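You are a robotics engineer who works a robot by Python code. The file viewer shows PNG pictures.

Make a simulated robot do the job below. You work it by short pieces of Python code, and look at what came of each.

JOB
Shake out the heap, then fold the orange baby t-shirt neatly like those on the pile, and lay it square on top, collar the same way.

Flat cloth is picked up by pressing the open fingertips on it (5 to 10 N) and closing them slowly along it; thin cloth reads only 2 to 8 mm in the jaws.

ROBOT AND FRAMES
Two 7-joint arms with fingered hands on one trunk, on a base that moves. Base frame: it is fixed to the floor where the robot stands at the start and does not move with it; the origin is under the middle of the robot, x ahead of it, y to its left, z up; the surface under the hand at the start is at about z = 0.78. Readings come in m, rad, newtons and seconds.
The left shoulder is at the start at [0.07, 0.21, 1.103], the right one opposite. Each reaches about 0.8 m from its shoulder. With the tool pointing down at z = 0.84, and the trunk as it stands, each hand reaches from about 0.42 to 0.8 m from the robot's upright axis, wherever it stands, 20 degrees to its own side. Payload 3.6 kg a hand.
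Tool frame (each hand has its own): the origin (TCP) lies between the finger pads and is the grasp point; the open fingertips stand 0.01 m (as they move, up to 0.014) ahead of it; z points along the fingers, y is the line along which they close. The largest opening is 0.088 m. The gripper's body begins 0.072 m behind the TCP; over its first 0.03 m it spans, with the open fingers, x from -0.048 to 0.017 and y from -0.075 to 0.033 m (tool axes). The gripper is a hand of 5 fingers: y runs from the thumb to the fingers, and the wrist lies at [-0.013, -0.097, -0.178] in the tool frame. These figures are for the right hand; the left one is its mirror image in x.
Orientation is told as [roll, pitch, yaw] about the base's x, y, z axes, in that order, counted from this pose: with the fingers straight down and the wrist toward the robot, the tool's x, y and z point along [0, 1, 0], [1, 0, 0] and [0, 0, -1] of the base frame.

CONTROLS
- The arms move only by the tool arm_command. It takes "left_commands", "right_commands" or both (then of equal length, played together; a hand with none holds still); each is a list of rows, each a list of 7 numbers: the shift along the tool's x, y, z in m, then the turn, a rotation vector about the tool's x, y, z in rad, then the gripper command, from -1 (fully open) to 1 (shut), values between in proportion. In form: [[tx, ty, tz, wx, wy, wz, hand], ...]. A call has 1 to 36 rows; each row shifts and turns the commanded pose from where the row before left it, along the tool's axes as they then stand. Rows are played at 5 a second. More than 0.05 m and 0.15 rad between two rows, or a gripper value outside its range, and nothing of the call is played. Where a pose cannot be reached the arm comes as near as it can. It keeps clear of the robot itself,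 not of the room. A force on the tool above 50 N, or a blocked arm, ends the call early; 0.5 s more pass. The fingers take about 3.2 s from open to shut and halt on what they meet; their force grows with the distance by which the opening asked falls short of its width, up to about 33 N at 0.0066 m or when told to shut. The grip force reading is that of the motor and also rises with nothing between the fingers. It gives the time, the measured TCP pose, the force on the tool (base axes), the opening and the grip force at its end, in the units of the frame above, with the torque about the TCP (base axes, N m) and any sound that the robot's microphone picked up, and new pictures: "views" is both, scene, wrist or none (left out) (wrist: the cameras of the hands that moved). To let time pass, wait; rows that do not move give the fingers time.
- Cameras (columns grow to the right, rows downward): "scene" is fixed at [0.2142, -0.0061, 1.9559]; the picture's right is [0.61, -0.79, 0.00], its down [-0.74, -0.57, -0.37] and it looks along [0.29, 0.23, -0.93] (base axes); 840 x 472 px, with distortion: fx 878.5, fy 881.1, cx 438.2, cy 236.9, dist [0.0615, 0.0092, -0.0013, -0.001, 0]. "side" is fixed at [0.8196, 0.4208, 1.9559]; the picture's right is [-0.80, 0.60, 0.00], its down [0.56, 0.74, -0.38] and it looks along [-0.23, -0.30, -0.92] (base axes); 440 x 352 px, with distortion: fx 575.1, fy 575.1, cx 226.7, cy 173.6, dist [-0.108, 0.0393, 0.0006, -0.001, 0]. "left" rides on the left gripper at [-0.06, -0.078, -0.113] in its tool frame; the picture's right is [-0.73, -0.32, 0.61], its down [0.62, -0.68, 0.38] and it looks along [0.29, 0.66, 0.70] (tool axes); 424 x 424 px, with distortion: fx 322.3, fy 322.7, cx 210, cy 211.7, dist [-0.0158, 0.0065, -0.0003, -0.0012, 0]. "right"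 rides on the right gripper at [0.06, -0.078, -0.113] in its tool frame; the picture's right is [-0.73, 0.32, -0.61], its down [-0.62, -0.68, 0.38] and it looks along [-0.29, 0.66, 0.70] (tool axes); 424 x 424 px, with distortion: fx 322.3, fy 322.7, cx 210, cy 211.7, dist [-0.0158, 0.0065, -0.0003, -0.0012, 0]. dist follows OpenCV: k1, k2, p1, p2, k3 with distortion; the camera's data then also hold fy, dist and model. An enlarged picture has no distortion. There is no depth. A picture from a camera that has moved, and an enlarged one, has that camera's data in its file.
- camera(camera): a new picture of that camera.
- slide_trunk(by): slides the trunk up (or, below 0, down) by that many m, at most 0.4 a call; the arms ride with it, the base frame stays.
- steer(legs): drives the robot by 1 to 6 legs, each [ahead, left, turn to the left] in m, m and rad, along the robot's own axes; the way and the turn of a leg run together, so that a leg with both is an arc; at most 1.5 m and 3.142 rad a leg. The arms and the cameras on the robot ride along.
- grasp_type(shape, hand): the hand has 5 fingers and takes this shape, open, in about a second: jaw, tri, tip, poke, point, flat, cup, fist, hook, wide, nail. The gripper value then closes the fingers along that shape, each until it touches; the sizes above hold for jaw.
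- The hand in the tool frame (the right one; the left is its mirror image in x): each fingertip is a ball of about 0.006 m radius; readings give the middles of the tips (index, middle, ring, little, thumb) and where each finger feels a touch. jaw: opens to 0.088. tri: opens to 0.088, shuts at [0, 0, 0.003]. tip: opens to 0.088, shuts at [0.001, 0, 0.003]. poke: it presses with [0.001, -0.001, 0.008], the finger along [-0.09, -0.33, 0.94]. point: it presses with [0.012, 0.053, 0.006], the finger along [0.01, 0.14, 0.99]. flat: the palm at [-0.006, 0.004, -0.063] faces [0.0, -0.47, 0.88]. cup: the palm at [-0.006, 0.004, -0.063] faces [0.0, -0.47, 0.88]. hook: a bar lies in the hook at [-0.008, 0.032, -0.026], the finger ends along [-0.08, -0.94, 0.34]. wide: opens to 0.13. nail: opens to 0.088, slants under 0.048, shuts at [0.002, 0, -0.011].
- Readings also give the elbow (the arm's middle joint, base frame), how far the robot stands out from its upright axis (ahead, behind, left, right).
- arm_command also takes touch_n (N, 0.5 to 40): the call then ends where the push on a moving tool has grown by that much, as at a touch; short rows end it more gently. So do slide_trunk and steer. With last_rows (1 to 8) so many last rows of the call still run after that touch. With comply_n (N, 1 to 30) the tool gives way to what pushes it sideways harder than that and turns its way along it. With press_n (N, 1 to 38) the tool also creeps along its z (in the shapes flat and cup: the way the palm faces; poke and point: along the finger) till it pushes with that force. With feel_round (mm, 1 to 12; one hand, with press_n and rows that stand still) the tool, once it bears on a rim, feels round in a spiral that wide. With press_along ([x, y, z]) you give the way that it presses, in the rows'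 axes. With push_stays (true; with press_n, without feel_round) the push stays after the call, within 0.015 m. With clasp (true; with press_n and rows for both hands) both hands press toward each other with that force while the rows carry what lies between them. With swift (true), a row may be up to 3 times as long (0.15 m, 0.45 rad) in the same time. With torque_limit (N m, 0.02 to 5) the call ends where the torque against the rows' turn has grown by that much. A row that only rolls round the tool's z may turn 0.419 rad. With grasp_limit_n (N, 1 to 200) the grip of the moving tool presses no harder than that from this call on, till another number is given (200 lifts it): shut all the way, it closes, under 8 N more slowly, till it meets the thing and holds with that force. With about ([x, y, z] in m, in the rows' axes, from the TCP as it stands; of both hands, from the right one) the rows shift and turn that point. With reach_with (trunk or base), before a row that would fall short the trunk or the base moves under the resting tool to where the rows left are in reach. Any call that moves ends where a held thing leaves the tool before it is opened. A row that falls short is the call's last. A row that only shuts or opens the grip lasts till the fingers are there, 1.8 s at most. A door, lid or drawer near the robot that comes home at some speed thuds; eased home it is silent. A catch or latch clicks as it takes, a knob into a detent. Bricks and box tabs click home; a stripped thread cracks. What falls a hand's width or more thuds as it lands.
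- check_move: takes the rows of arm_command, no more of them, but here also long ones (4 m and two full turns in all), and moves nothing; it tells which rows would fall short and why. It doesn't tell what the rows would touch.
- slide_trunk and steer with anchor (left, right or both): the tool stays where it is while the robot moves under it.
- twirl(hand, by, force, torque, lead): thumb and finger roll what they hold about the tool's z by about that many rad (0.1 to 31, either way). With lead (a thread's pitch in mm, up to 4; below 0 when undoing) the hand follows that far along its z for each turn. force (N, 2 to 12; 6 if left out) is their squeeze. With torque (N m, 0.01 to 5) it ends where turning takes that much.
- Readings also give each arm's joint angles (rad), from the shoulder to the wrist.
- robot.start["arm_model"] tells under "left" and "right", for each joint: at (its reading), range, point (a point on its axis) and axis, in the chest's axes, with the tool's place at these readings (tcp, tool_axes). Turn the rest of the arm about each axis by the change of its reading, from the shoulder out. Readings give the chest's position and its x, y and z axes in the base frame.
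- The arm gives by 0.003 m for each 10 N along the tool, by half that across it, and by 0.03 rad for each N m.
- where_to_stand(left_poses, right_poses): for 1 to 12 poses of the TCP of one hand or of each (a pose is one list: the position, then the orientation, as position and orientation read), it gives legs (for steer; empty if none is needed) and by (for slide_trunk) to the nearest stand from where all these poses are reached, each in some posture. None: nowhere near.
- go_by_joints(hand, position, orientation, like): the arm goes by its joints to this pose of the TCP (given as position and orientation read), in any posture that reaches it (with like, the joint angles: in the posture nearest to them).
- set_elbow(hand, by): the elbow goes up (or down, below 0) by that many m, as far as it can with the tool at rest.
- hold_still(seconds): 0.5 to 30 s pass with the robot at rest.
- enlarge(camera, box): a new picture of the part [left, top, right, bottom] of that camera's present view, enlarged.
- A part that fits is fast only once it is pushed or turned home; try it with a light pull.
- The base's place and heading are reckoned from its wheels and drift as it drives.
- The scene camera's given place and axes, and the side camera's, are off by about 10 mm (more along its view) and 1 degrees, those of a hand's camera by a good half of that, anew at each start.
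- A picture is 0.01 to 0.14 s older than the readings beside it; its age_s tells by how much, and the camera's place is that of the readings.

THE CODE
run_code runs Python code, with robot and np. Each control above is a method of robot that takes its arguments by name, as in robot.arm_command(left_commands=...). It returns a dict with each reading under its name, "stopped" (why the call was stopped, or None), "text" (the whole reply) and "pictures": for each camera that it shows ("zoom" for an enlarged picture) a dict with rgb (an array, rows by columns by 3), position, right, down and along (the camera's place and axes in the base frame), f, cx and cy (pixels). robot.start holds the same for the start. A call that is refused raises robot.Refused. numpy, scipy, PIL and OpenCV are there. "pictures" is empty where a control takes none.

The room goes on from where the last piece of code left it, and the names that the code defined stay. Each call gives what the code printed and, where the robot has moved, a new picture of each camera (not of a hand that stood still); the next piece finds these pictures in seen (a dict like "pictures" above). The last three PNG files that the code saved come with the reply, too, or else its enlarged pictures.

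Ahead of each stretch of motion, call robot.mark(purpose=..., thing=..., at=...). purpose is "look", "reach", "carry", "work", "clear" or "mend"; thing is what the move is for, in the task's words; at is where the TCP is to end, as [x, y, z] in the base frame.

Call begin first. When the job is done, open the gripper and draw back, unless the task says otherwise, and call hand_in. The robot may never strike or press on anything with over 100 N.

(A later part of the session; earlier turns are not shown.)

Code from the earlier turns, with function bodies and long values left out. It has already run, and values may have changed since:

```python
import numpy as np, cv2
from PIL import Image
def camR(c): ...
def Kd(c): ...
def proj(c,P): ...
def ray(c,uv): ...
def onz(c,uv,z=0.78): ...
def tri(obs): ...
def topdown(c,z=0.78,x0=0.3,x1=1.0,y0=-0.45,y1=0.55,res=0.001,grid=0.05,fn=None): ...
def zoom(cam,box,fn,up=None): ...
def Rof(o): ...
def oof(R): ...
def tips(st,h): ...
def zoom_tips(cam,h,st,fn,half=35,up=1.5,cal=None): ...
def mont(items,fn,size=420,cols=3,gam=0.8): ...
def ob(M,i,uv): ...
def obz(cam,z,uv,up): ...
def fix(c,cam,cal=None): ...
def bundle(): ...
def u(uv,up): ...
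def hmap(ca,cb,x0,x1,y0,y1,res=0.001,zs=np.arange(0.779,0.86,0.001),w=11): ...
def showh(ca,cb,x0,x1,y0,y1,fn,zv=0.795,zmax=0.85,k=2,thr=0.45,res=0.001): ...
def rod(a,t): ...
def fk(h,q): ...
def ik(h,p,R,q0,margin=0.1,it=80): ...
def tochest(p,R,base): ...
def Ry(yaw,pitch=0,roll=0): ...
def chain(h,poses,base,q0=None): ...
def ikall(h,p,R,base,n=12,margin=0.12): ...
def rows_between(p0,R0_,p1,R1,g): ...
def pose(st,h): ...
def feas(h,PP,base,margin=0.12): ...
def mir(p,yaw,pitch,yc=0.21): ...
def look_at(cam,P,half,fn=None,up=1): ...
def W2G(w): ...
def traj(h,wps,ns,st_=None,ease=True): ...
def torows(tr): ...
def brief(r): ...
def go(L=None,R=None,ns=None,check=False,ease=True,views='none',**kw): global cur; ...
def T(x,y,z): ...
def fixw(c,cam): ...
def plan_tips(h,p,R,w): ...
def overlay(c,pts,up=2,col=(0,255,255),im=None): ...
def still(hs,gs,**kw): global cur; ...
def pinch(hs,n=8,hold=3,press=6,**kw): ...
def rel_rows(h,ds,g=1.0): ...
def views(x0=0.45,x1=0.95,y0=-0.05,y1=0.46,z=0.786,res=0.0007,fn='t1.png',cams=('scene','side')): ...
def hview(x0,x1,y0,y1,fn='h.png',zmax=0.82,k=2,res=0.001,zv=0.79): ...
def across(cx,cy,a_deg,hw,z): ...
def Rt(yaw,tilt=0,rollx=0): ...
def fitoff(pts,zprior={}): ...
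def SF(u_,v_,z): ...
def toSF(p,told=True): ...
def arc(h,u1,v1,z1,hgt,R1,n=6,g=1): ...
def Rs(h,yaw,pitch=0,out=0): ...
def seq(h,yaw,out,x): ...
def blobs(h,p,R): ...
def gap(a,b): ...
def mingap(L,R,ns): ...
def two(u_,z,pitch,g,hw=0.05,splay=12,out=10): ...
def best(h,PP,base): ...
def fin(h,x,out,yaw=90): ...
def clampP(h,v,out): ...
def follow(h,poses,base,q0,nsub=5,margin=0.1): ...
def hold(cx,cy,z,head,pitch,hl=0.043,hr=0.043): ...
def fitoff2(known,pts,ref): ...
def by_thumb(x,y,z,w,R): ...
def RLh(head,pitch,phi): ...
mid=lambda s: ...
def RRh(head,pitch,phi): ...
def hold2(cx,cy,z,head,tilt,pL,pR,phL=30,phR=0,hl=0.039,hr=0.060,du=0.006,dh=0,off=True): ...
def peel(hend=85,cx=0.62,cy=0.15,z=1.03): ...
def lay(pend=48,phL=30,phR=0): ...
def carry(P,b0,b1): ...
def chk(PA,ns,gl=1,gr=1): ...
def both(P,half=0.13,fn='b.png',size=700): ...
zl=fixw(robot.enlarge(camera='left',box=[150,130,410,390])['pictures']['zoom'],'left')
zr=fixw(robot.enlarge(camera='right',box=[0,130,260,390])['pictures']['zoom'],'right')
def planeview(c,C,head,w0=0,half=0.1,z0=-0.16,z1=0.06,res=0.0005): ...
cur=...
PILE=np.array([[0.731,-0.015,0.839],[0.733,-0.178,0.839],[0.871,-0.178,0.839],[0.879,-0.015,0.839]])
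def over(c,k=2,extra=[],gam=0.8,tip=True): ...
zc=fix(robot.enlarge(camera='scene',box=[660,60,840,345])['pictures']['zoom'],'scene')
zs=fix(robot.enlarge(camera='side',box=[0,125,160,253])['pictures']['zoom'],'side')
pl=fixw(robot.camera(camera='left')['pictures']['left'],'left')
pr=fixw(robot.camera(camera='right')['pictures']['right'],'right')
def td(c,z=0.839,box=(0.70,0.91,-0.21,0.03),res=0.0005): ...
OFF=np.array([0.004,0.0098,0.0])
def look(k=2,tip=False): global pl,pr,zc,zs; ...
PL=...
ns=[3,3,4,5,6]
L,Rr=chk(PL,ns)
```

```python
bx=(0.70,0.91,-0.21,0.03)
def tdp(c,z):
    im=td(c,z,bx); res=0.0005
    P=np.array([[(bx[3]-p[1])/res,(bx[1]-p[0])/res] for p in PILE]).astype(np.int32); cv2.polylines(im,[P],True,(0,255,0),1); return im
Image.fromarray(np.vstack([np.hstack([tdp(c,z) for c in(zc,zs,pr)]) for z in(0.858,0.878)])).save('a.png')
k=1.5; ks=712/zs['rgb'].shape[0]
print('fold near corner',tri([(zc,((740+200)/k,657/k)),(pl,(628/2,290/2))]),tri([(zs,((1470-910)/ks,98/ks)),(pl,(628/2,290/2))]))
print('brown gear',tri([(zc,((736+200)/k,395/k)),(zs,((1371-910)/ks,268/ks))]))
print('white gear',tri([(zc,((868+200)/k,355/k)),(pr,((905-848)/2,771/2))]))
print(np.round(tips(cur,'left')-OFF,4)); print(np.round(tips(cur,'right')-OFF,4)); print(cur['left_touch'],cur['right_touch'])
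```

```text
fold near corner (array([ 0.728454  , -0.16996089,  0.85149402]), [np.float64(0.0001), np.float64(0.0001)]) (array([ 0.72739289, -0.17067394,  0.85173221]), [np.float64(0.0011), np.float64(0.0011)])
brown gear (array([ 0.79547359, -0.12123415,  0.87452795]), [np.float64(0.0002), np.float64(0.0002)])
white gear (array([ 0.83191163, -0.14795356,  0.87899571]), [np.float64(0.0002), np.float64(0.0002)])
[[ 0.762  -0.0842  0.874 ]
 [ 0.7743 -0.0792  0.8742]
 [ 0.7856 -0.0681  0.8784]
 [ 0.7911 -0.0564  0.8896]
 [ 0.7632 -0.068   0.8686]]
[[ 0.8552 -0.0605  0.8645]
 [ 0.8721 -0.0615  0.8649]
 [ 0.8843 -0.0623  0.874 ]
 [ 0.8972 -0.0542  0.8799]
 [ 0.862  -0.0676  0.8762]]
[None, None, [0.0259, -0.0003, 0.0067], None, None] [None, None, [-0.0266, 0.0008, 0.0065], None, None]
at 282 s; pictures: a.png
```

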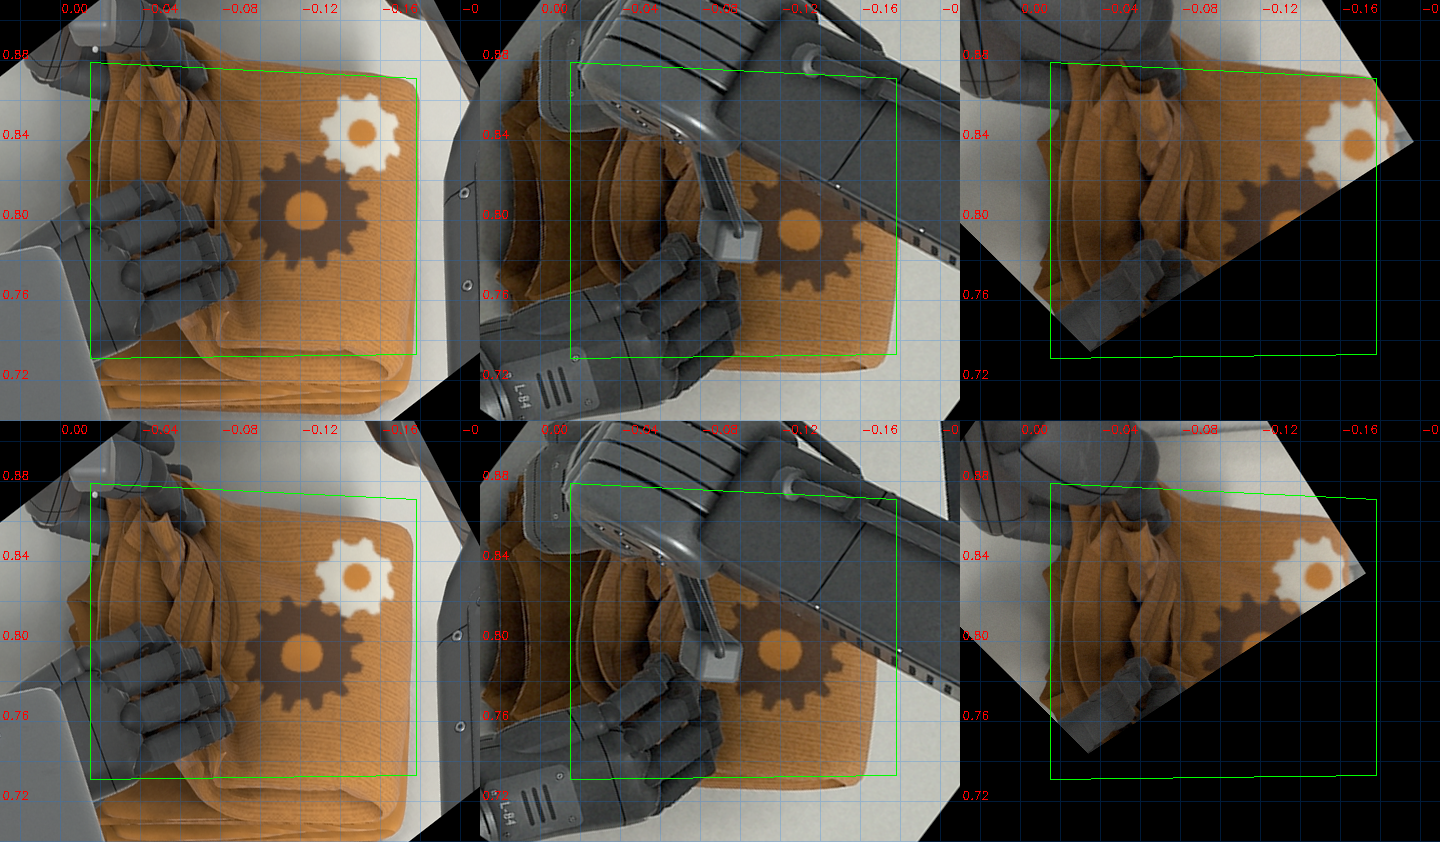

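```python
(pLq,RLq),(pRq,RRq)=pose(cur,'left')[:2],pose(cur,'right')[:2]
d1=np.array([0.002,0.007,-0.003])
def low(h,R,x,y,z,w):
    s=1 if h=='right' else -1
    return (T(x,y,z)-s*(w/2+0.006)*R[:,1]-0.003*R[:,2],R,W2G(w))
xl=pLq[0]-OFF[0]+0.003; xr=pRq[0]-OFF[0]+0.002
L=[(pLq+d1,RLq,1),low('left',RLq,xl,-0.042,0.858,0.05),low('left',RLq,xl-0.004,0.04,0.856,0.06)]
Rr=[(pRq+d1,RRq,1),low('right',RRq,xr,-0.040,0.858,0.05),low('right',RRq,xr,0.035,0.856,0.06)]
print([np.round(w[0]-OFF,3) for w in L],[np.round(w[0]-OFF,3) for w in Rr])
ns=[3,11,10]
go(L=L,R=Rr,ns=ns,check=True); print(mingap(L,Rr,ns))
```

```text
[array([ 0.767, -0.06 ,  0.858]), array([ 0.766, -0.06 ,  0.883]), array([0.762, 0.019, 0.885])] [array([ 0.864, -0.055,  0.87 ]), array([ 0.864, -0.058,  0.884]), array([0.864, 0.014, 0.885])]
left max step [0.011 0.   ]
right max step [0.01 0.  ]
every row is in reach
left fingertips at the last pose, as now bent (base frame): [[0.764, 0.011, 0.897], [0.776, 0.016, 0.899], [0.787, 0.028, 0.902], [0.793, 0.039, 0.913], [0.765, 0.028, 0.893]]
right fingertips at the last pose, as now bent (base frame): [[0.862, 0.024, 0.877], [0.878, 0.024, 0.877], [0.891, 0.023, 0.886], [0.904, 0.031, 0.892], [0.868, 0.018, 0.889]]
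0.056
at 286 s; pictures: scene, side
```

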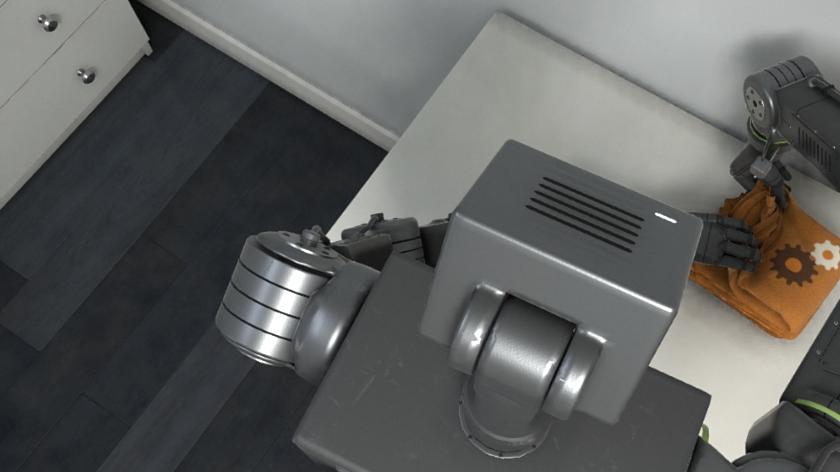

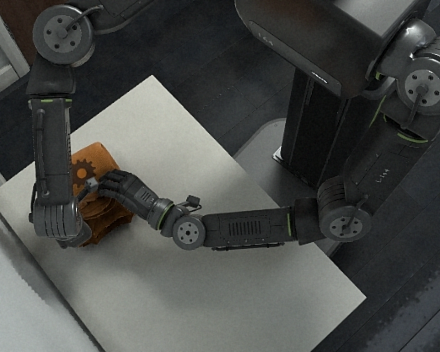

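```python
robot.mark(purpose='clear',thing='orange baby t-shirt',at=[float(v) for v in L[-1][0]])
r=go(L=L[:2],R=Rr[:2],ns=[3,11])
print(np.round(tips(cur,'left')-OFF,4)); print(np.round(tips(cur,'right')-OFF,4))
look()
```

```text
t 289.3 stopped None
left [0.7697, -0.0497, 0.8828] [29.6, -50.2, -89.6] F [0.2, 0.4, -0.5] w 0.0483 gf 0.0 q [0.48, 0.14, -1.01, 1.26, 2.31, -0.53, -2.19] el [0.4531, 0.296, 0.9771]
right [0.8686, -0.0474, 0.8833] [-0.4, 49.9, 89.5] F [0.8, -2.5, 2.1] w 0.0489 gf 0.0 q [1.49, 0.32, -2.05, 1.08, 1.61, -1.27, -0.55] el [0.704, -0.171, 1.205]
  | left joints allow a turn about the tool's z of: [4.887, -1.396]
  | right joints allow a turn about the tool's z of: [1.396, -0.349]
[[ 0.7629 -0.0827  0.9028]
 [ 0.7752 -0.0781  0.9079]
 [ 0.7853 -0.0704  0.9143]
 [ 0.7922 -0.0597  0.9249]
 [ 0.767  -0.0422  0.8575]]
[[ 0.8593 -0.0406  0.8594]
 [ 0.8751 -0.04    0.8594]
 [ 0.888  -0.0372  0.8597]
 [ 0.9011 -0.0277  0.8646]
 [ 0.8648 -0.0798  0.9055]]
at 290 s; pictures: scene, right, left, side, a.png, hands.png
```

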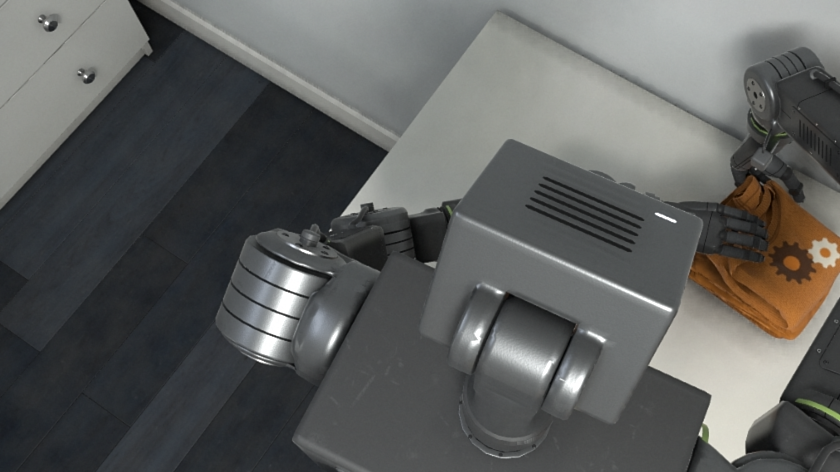

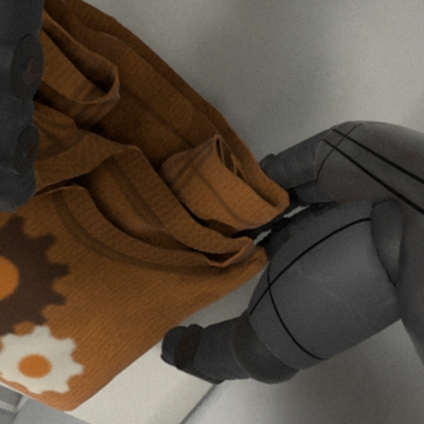

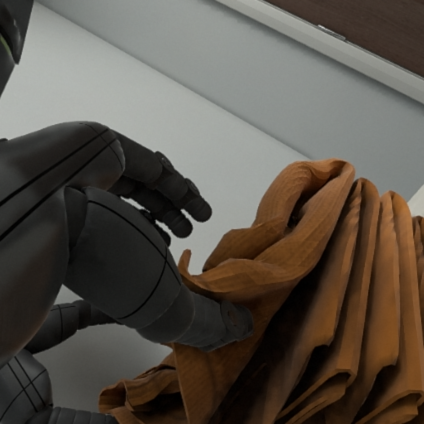

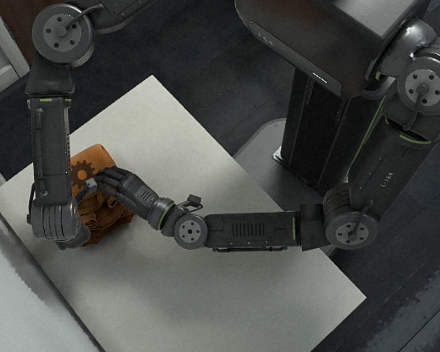

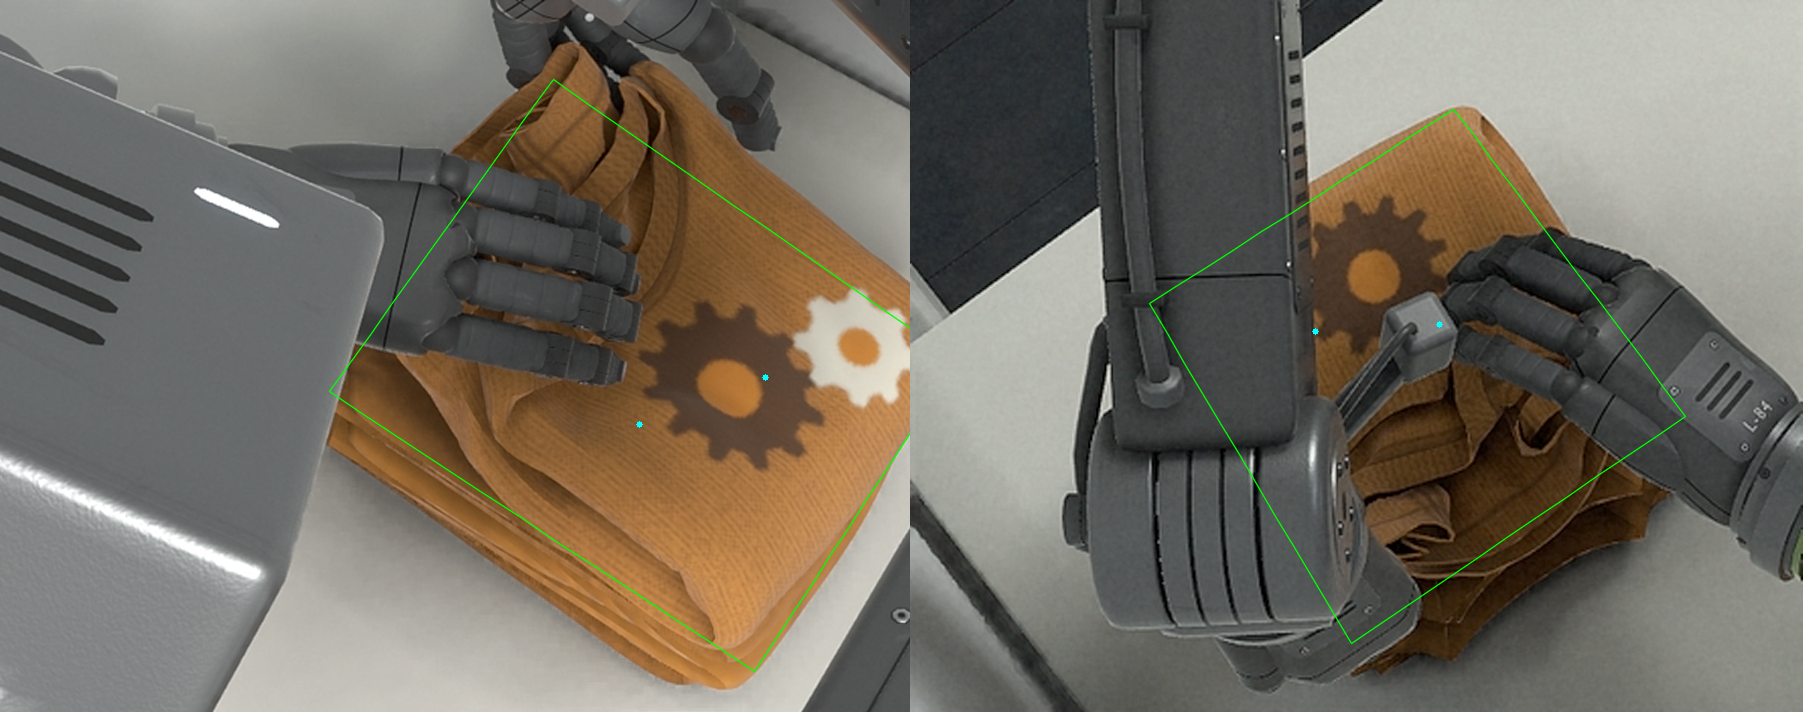

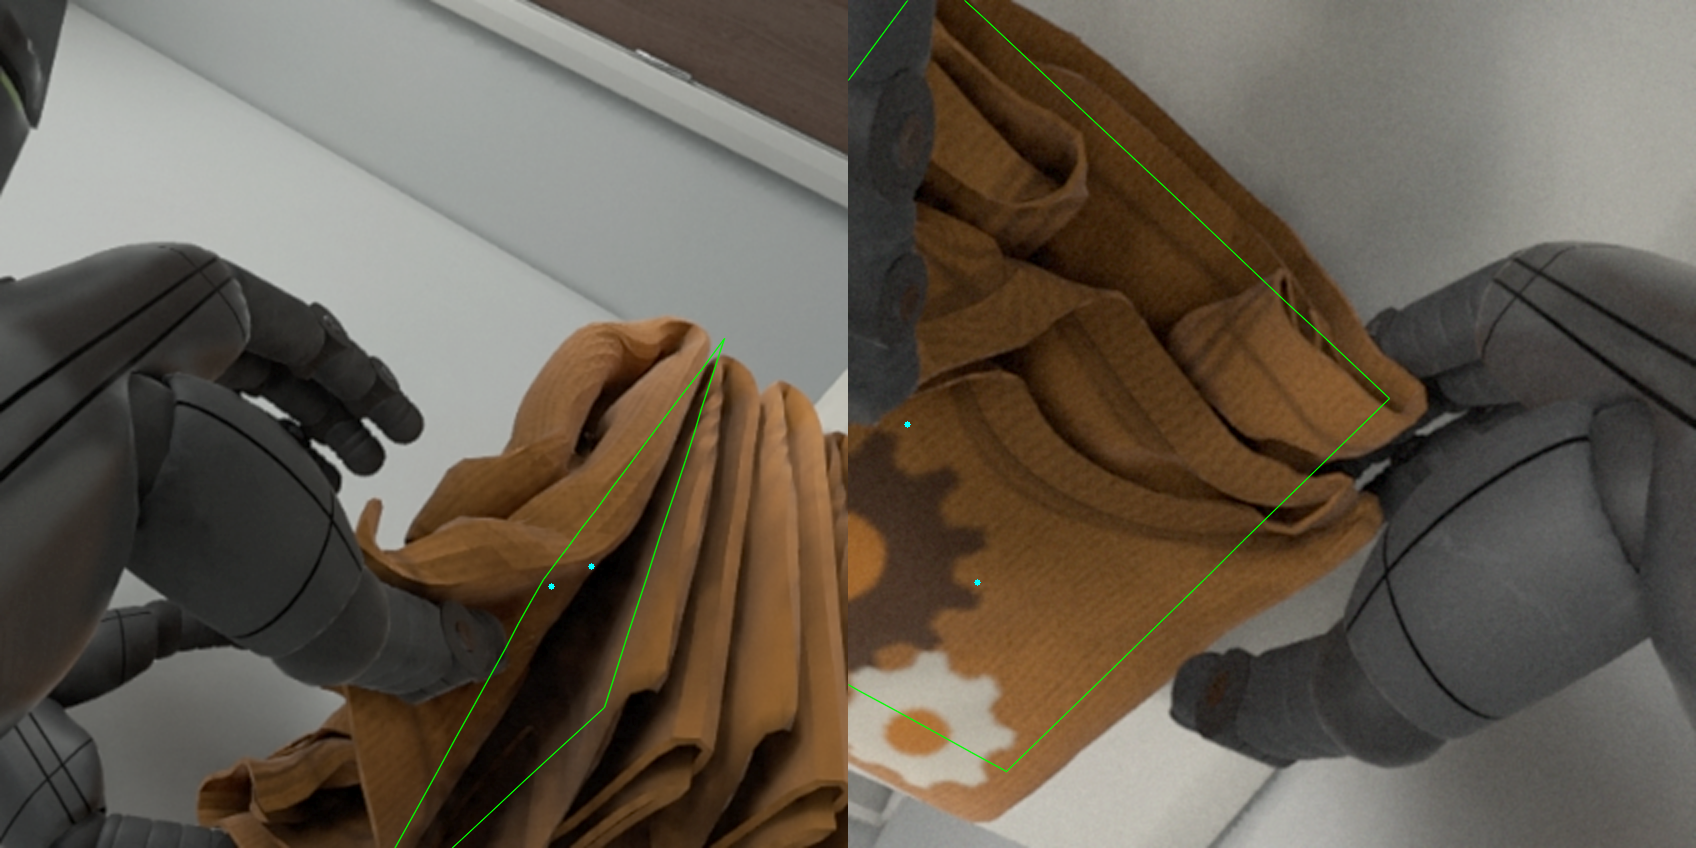

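```python
L=[low('left',RLq,xl-0.002,-0.015,0.852,0.056),low('left',RLq,xl-0.008,0.045,0.852,0.06)]
Rr=[low('right',RRq,xr+0.001,-0.013,0.853,0.056),low('right',RRq,xr+0.002,0.035,0.852,0.06)]
ns=[5,6]
a={h+'_commands':torows(traj(h,w,ns)) for h,w in(('left',L),('right',Rr))}
t=robot.check_move(**a)['text']; print(t.split('\n')[0])
if t.startswith('every row'):
    robot.mark(purpose='clear',thing='orange baby t-shirt',at=[float(v) for v in L[-1][0]])
    r=go(L=L,R=Rr,ns=ns)
    look()
```

```text
every row is in reach
t 293.0 stopped None
left [0.7633, 0.0337, 0.8812] [29.7, -50.2, -89.6] F [-0.2, 0.1, -0.1] w 0.0603 gf 0.1 q [0.45, 0.32, -0.93, 1.36, 2.36, -0.65, -2.18] el [0.43, 0.349, 0.98]
right [0.8693, 0.0231, 0.8818] [-0.2, 50.0, 89.6] F [0.8, -3.7, 2.7] w 0.06 gf 0.0 q [1.44, 0.09, -2.02, 0.81, 1.66, -1.32, -0.59] el [0.695, -0.1, 1.188]
  | left joints allow a turn about the tool's z of: [4.887, -2.094]
  | right joints allow a turn about the tool's z of: [1.396, -0.175]
at 293 s; pictures: scene, right, left, side, a.png, hands.png
```

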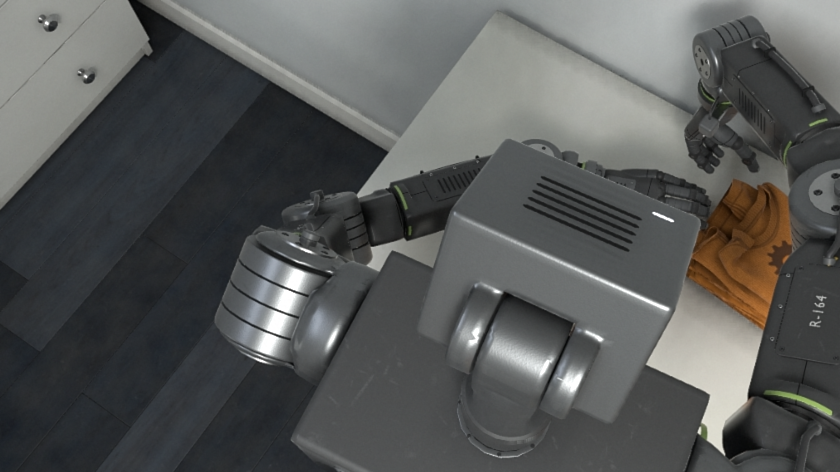

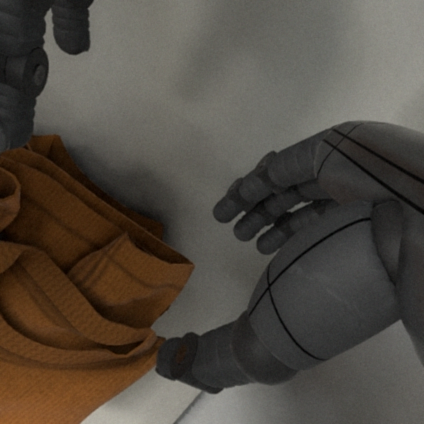

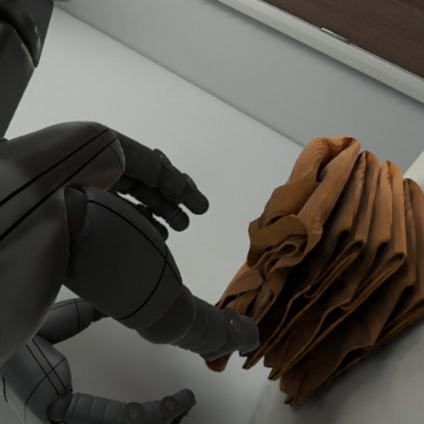

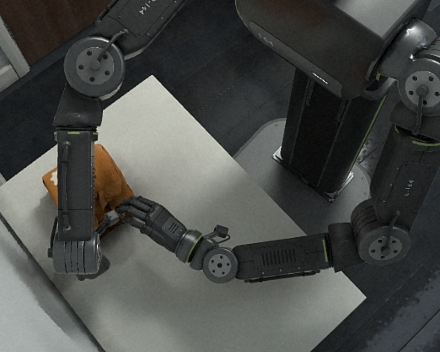

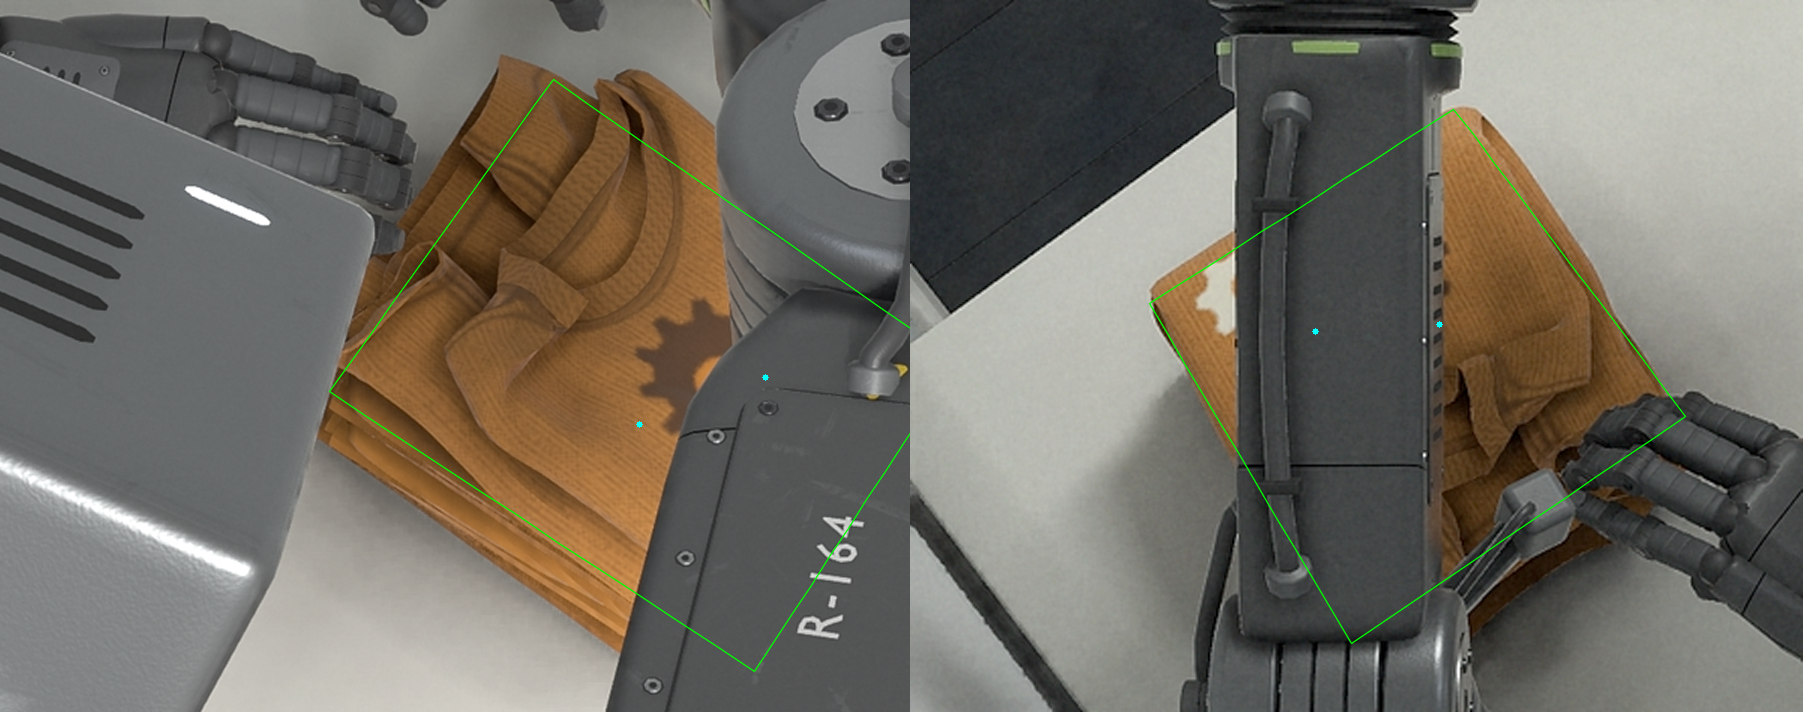

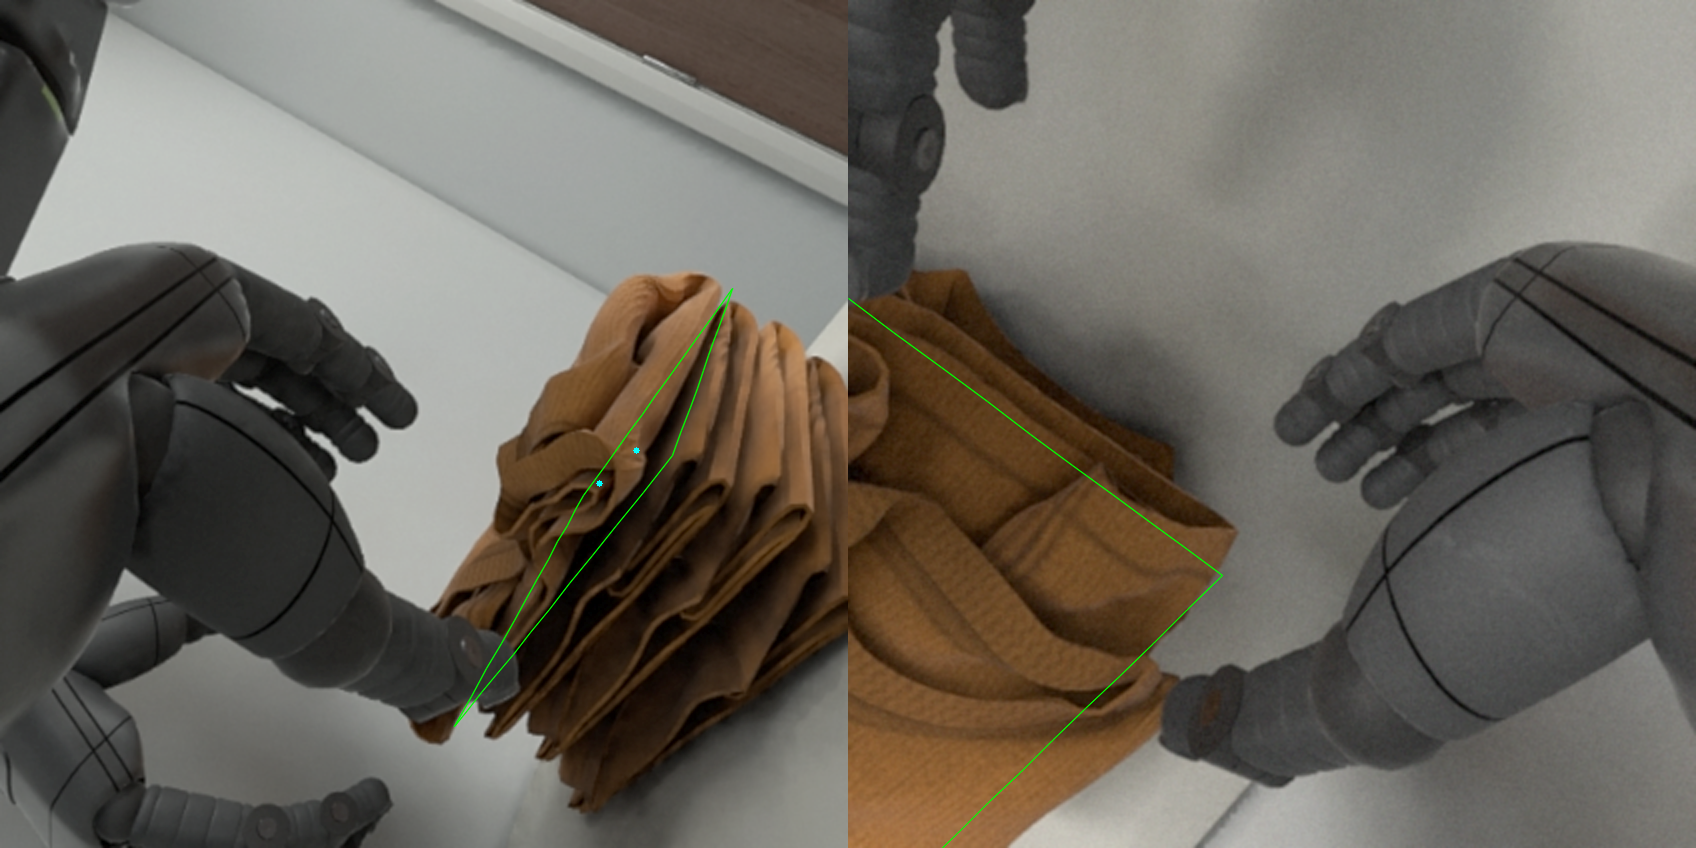

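```python
g6=W2G(0.06)
L=[(T(0.735,0.07,0.93),RLh(80,-35,22),g6),(T(0.66,0.12,0.99),RLh(70,-10,10),g6)]
Rr=[(T(0.85,0.01,0.95),Ry(88,35),g6),(T(0.80,-0.12,1.01),Ry(70,10),g6),(T(0.72,-0.28,1.0),Ry(45,-10),g6)]
L=[L[0],L[1],L[1]]
ns=[6,8,9]
go(L=L,R=Rr,ns=ns,check=True); print(mingap(L,Rr,ns))
```

```text
left max step [0.018 0.089]
right max step [0.024 0.075]
every row is in reach
left fingertips at the last pose, as now bent (base frame): [[0.647, 0.098, 0.992], [0.661, 0.093, 0.995], [0.673, 0.09, 1.0], [0.684, 0.089, 1.011], [0.676, 0.163, 0.98]]
right fingertips at the last pose, as now bent (base frame): [[0.746, -0.241, 1.004], [0.756, -0.252, 1.004], [0.766, -0.261, 1.007], [0.774, -0.271, 1.018], [0.7, -0.295, 0.992]]
0.062
at 293 s; pictures: scene, side
```

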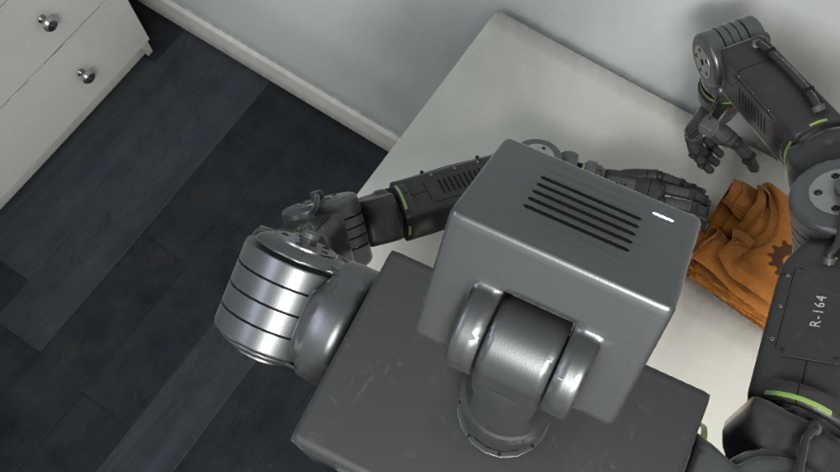

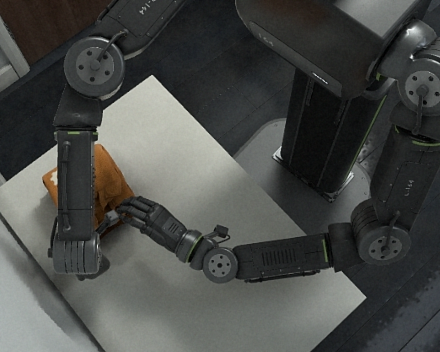

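```python
zc=fix(robot.enlarge(camera='scene',box=[680,170,810,300])['pictures']['zoom'],'scene')
zs=fix(robot.enlarge(camera='side',box=[85,170,145,230])['pictures']['zoom'],'side')
zl=fixw(robot.enlarge(camera='left',box=[195,125,425,385])['pictures']['zoom'],'left')
zr=fixw(robot.enlarge(camera='right',box=[0,125,260,424])['pictures']['zoom'],'right')
def up(c,k,g=0.75): return (255*(cv2.resize(c['rgb'],None,fx=k,fy=k,interpolation=cv2.INTER_CUBIC)/255.)**g).astype(np.uint8)
Image.fromarray(up(zc,2)).save('a.png')
Image.fromarray(np.hstack([up(zl,2),up(zr,2)])).save('hands.png')
bx=(0.70,0.91,-0.21,0.03)
Image.fromarray(np.vstack([np.hstack([tdp(c,z) for c in(zc,zs,zr)]) for z in(0.855,0.872)])).save('b.png')
```

```text
Traceback (most recent call last):
  File "code122", line 3, in <module>
    zl=fixw(robot.enlarge(camera='left',box=[195,125,425,385])['pictures']['zoom'],'left')
            ~~~~~~~~~~~~~^^^^^^^^^^^^^^^^^^^^^^^^^^^^^^^^^^^^^
Refused: 425 is not a number from 0 to 424
at 293 s; pictures: 601_zoom.png, 602_zoom.png
```

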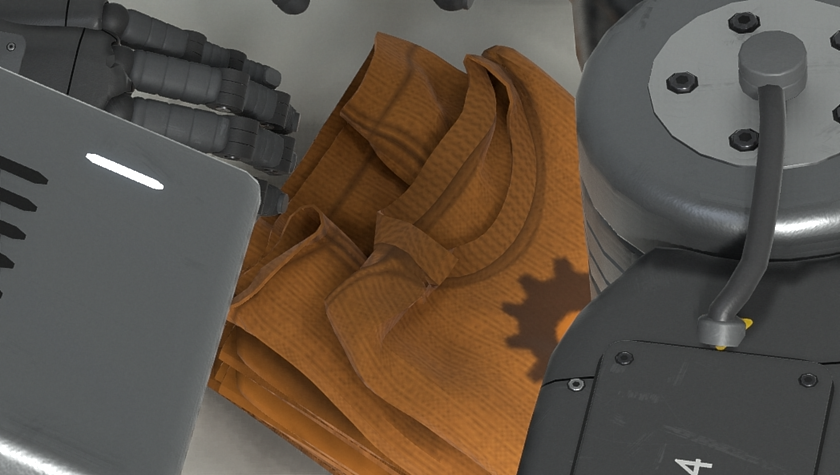

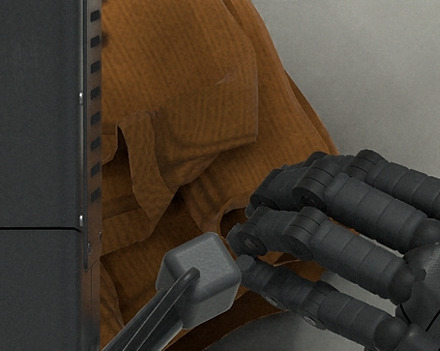

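```python
zl=fixw(robot.enlarge(camera='left',box=[195,125,424,385])['pictures']['zoom'],'left')
zr=fixw(robot.enlarge(camera='right',box=[0,125,260,424])['pictures']['zoom'],'right')
def up(c,k,g=0.75): return (255*(cv2.resize(c['rgb'],None,fx=k,fy=k,interpolation=cv2.INTER_CUBIC)/255.)**g).astype(np.uint8)
A=up(zc,2)[:,400:1250]; B=up(zs,950/zs['rgb'].shape[0])[:950,200:]
Image.fromarray(np.hstack([A[:950],B])).save('a.png')
Image.fromarray(np.hstack([up(zl,2),up(zr,2,0.6)])).save('hands.png')
bx=(0.70,0.91,-0.21,0.03)
Image.fromarray(np.vstack([np.hstack([tdp(c,z) for c in(zc,zs,zr)]) for z in(0.855,0.872)])).save('b.png')
```

```text
at 293 s; pictures: a.png, hands.png, b.png
```

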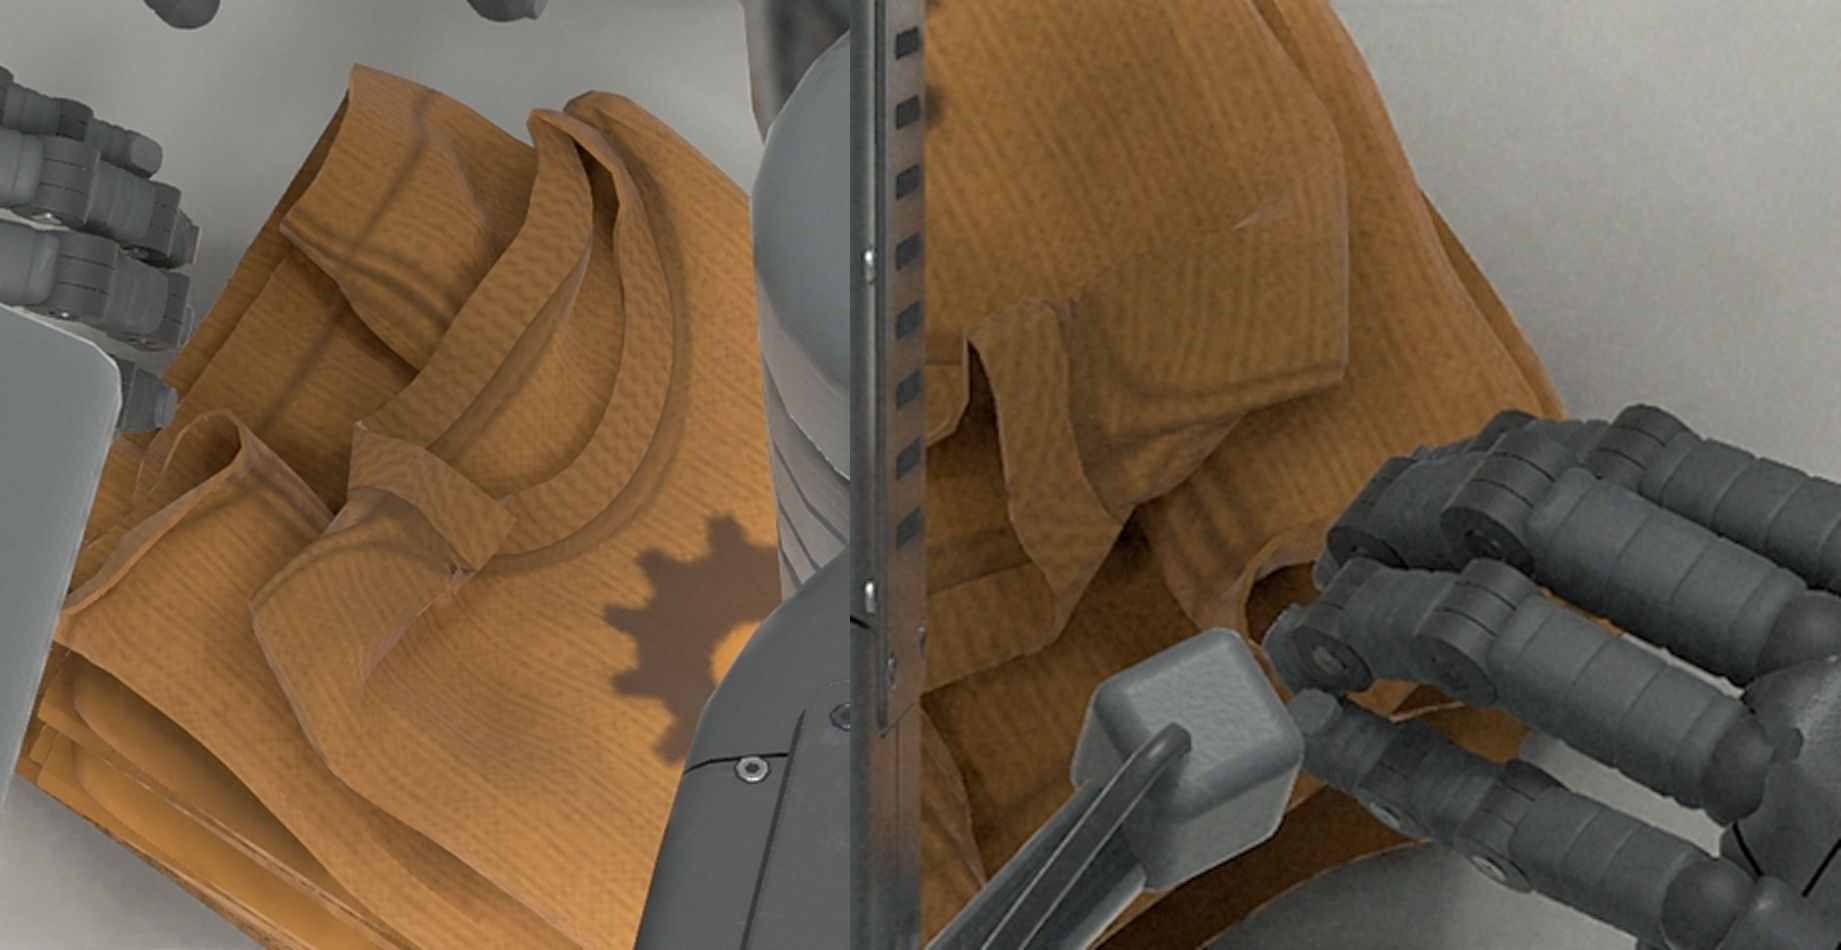

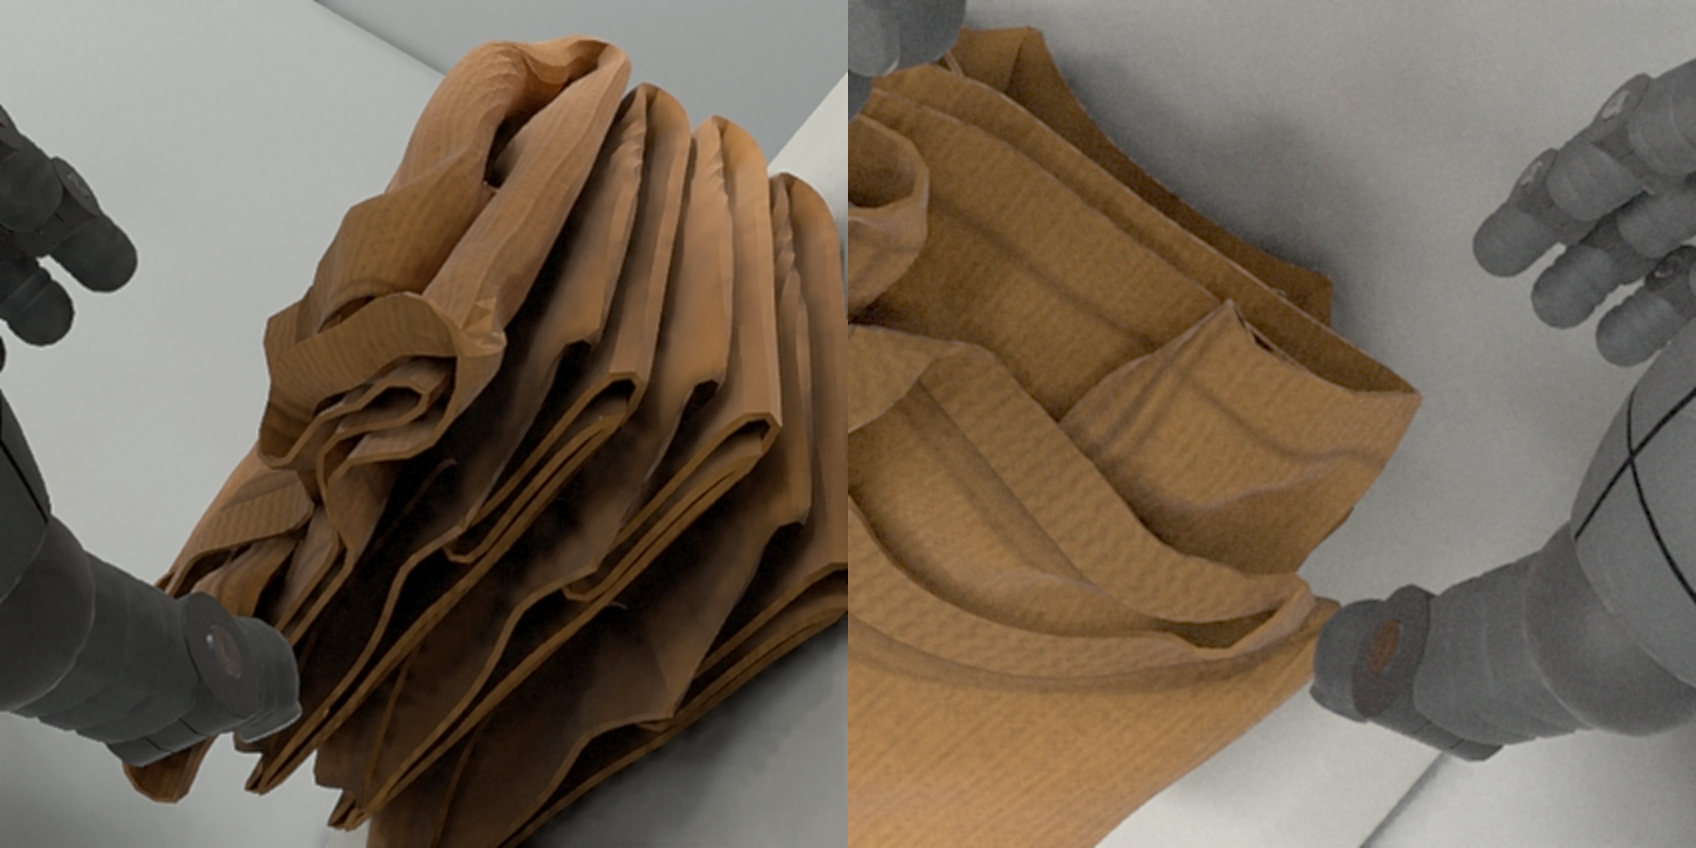

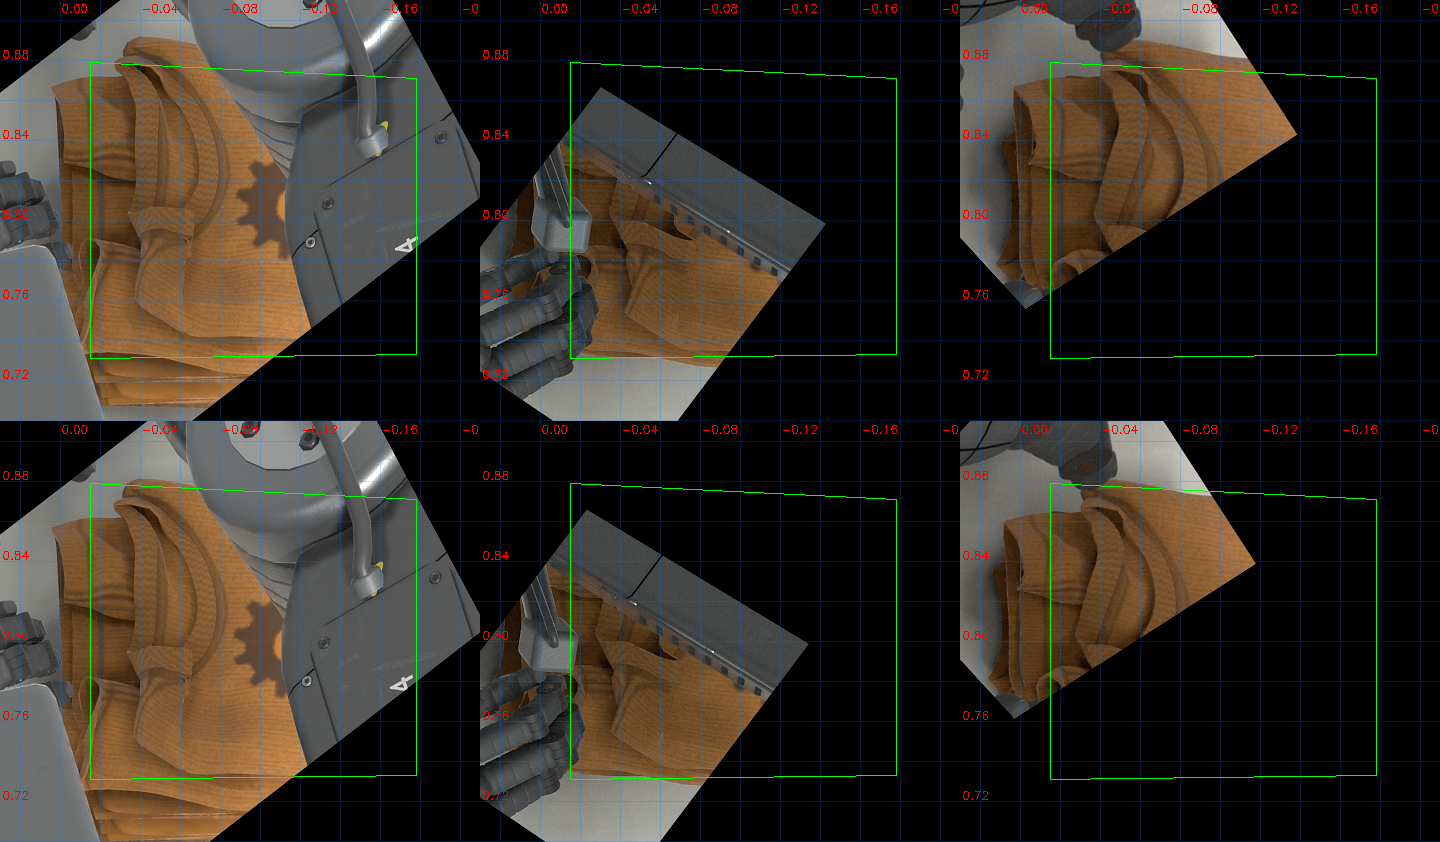

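```python
kB=950/zs['rgb'].shape[0]
sc_=lambda u,v:(zc,((u+400+0.5)/2-0.5,(v+0.5)/2-0.5)); sd_=lambda u,v:(zs,((u-850+200+0.5)/kB-0.5,(v+0.5)/kB-0.5)); rc_=lambda u,v:(zr,((u-848)/2,v/2)); lc_=lambda u,v:(zl,(u/2,v/2))
PT={}
for nm,o in dict(bandfold=[sc_(358,425),sd_(1058,630)],tipfree=[sc_(515,515),sd_(968,340)],tipseam=[sc_(480,570),sd_(1050,300)],Lsh=[sc_(250,605),sd_(1342,378)],bandlow=[sc_(350,492),sd_(1122,522)],crease=[sc_(335,765),sd_(1330,120)],valley=[sc_(365,690),sd_(1240,225)],Rtip=[sc_(535,112),rc_(1297,575)],Rsh=[sc_(592,92),rc_(1335,600)],hemR=[sc_(355,65),rc_(1420,395)],flapR=[sc_(283,228),rc_(1228,300)],bandmeet=[sc_(415,373),rc_(1062,420)],flapL=[sc_(243,425),sd_(1235,610)]).items():
    p,e=tri(o); PT[nm]=p; print(nm,np.round(p,4),np.round(e,4))
im=up(zl,2)
for nm,p in PT.items():
    uv=proj(zl,[p])[0]*2; cv2.circle(im,(int(uv[0]),int(uv[1])),3,(0,255,0),-1); cv2.putText(im,nm,(int(uv[0])-70,int(uv[1])),0,0.45,(0,0,255),1)
Image.fromarray(im).save('a.png')
cs=[zc,zs]
showh(zc,zs,0.72,0.83,-0.125,0.0,'h.png',zv=0.87,zmax=0.90,k=4,res=0.001) if False else None
```

```text
bandfold [ 0.8022 -0.0341  0.8575] [0. 0.]
tipfree [ 0.7911 -0.0645  0.8818] [0.0003 0.0003]
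tipseam [ 0.7799 -0.0649  0.878 ] [0.0007 0.0007]
Lsh [ 0.7547 -0.0368  0.8678] [0.0002 0.0002]
bandlow [ 0.7878 -0.0398  0.8617] [0.0001 0.0001]
crease [ 0.7363 -0.0653  0.872 ] [0.0011 0.0011]
valley [ 0.7535 -0.062   0.8681] [0.0007 0.0007]
Rtip [ 0.8636 -0.0268  0.8786] [0.0009 0.0009]
Rsh [ 0.878  -0.0331  0.8686] [0.0022 0.0022]
hemR [0.8648 0.0041 0.8583] [0.0002 0.0002]
flapR [ 0.8274 -0.0028  0.8589] [0.0003 0.0003]
bandmeet [ 0.8192 -0.0379  0.8567] [0.0013 0.0013]
flapL [ 0.7828 -0.0175  0.8702] [0.0002 0.0002]
at 293 s; pictures: a.png
```

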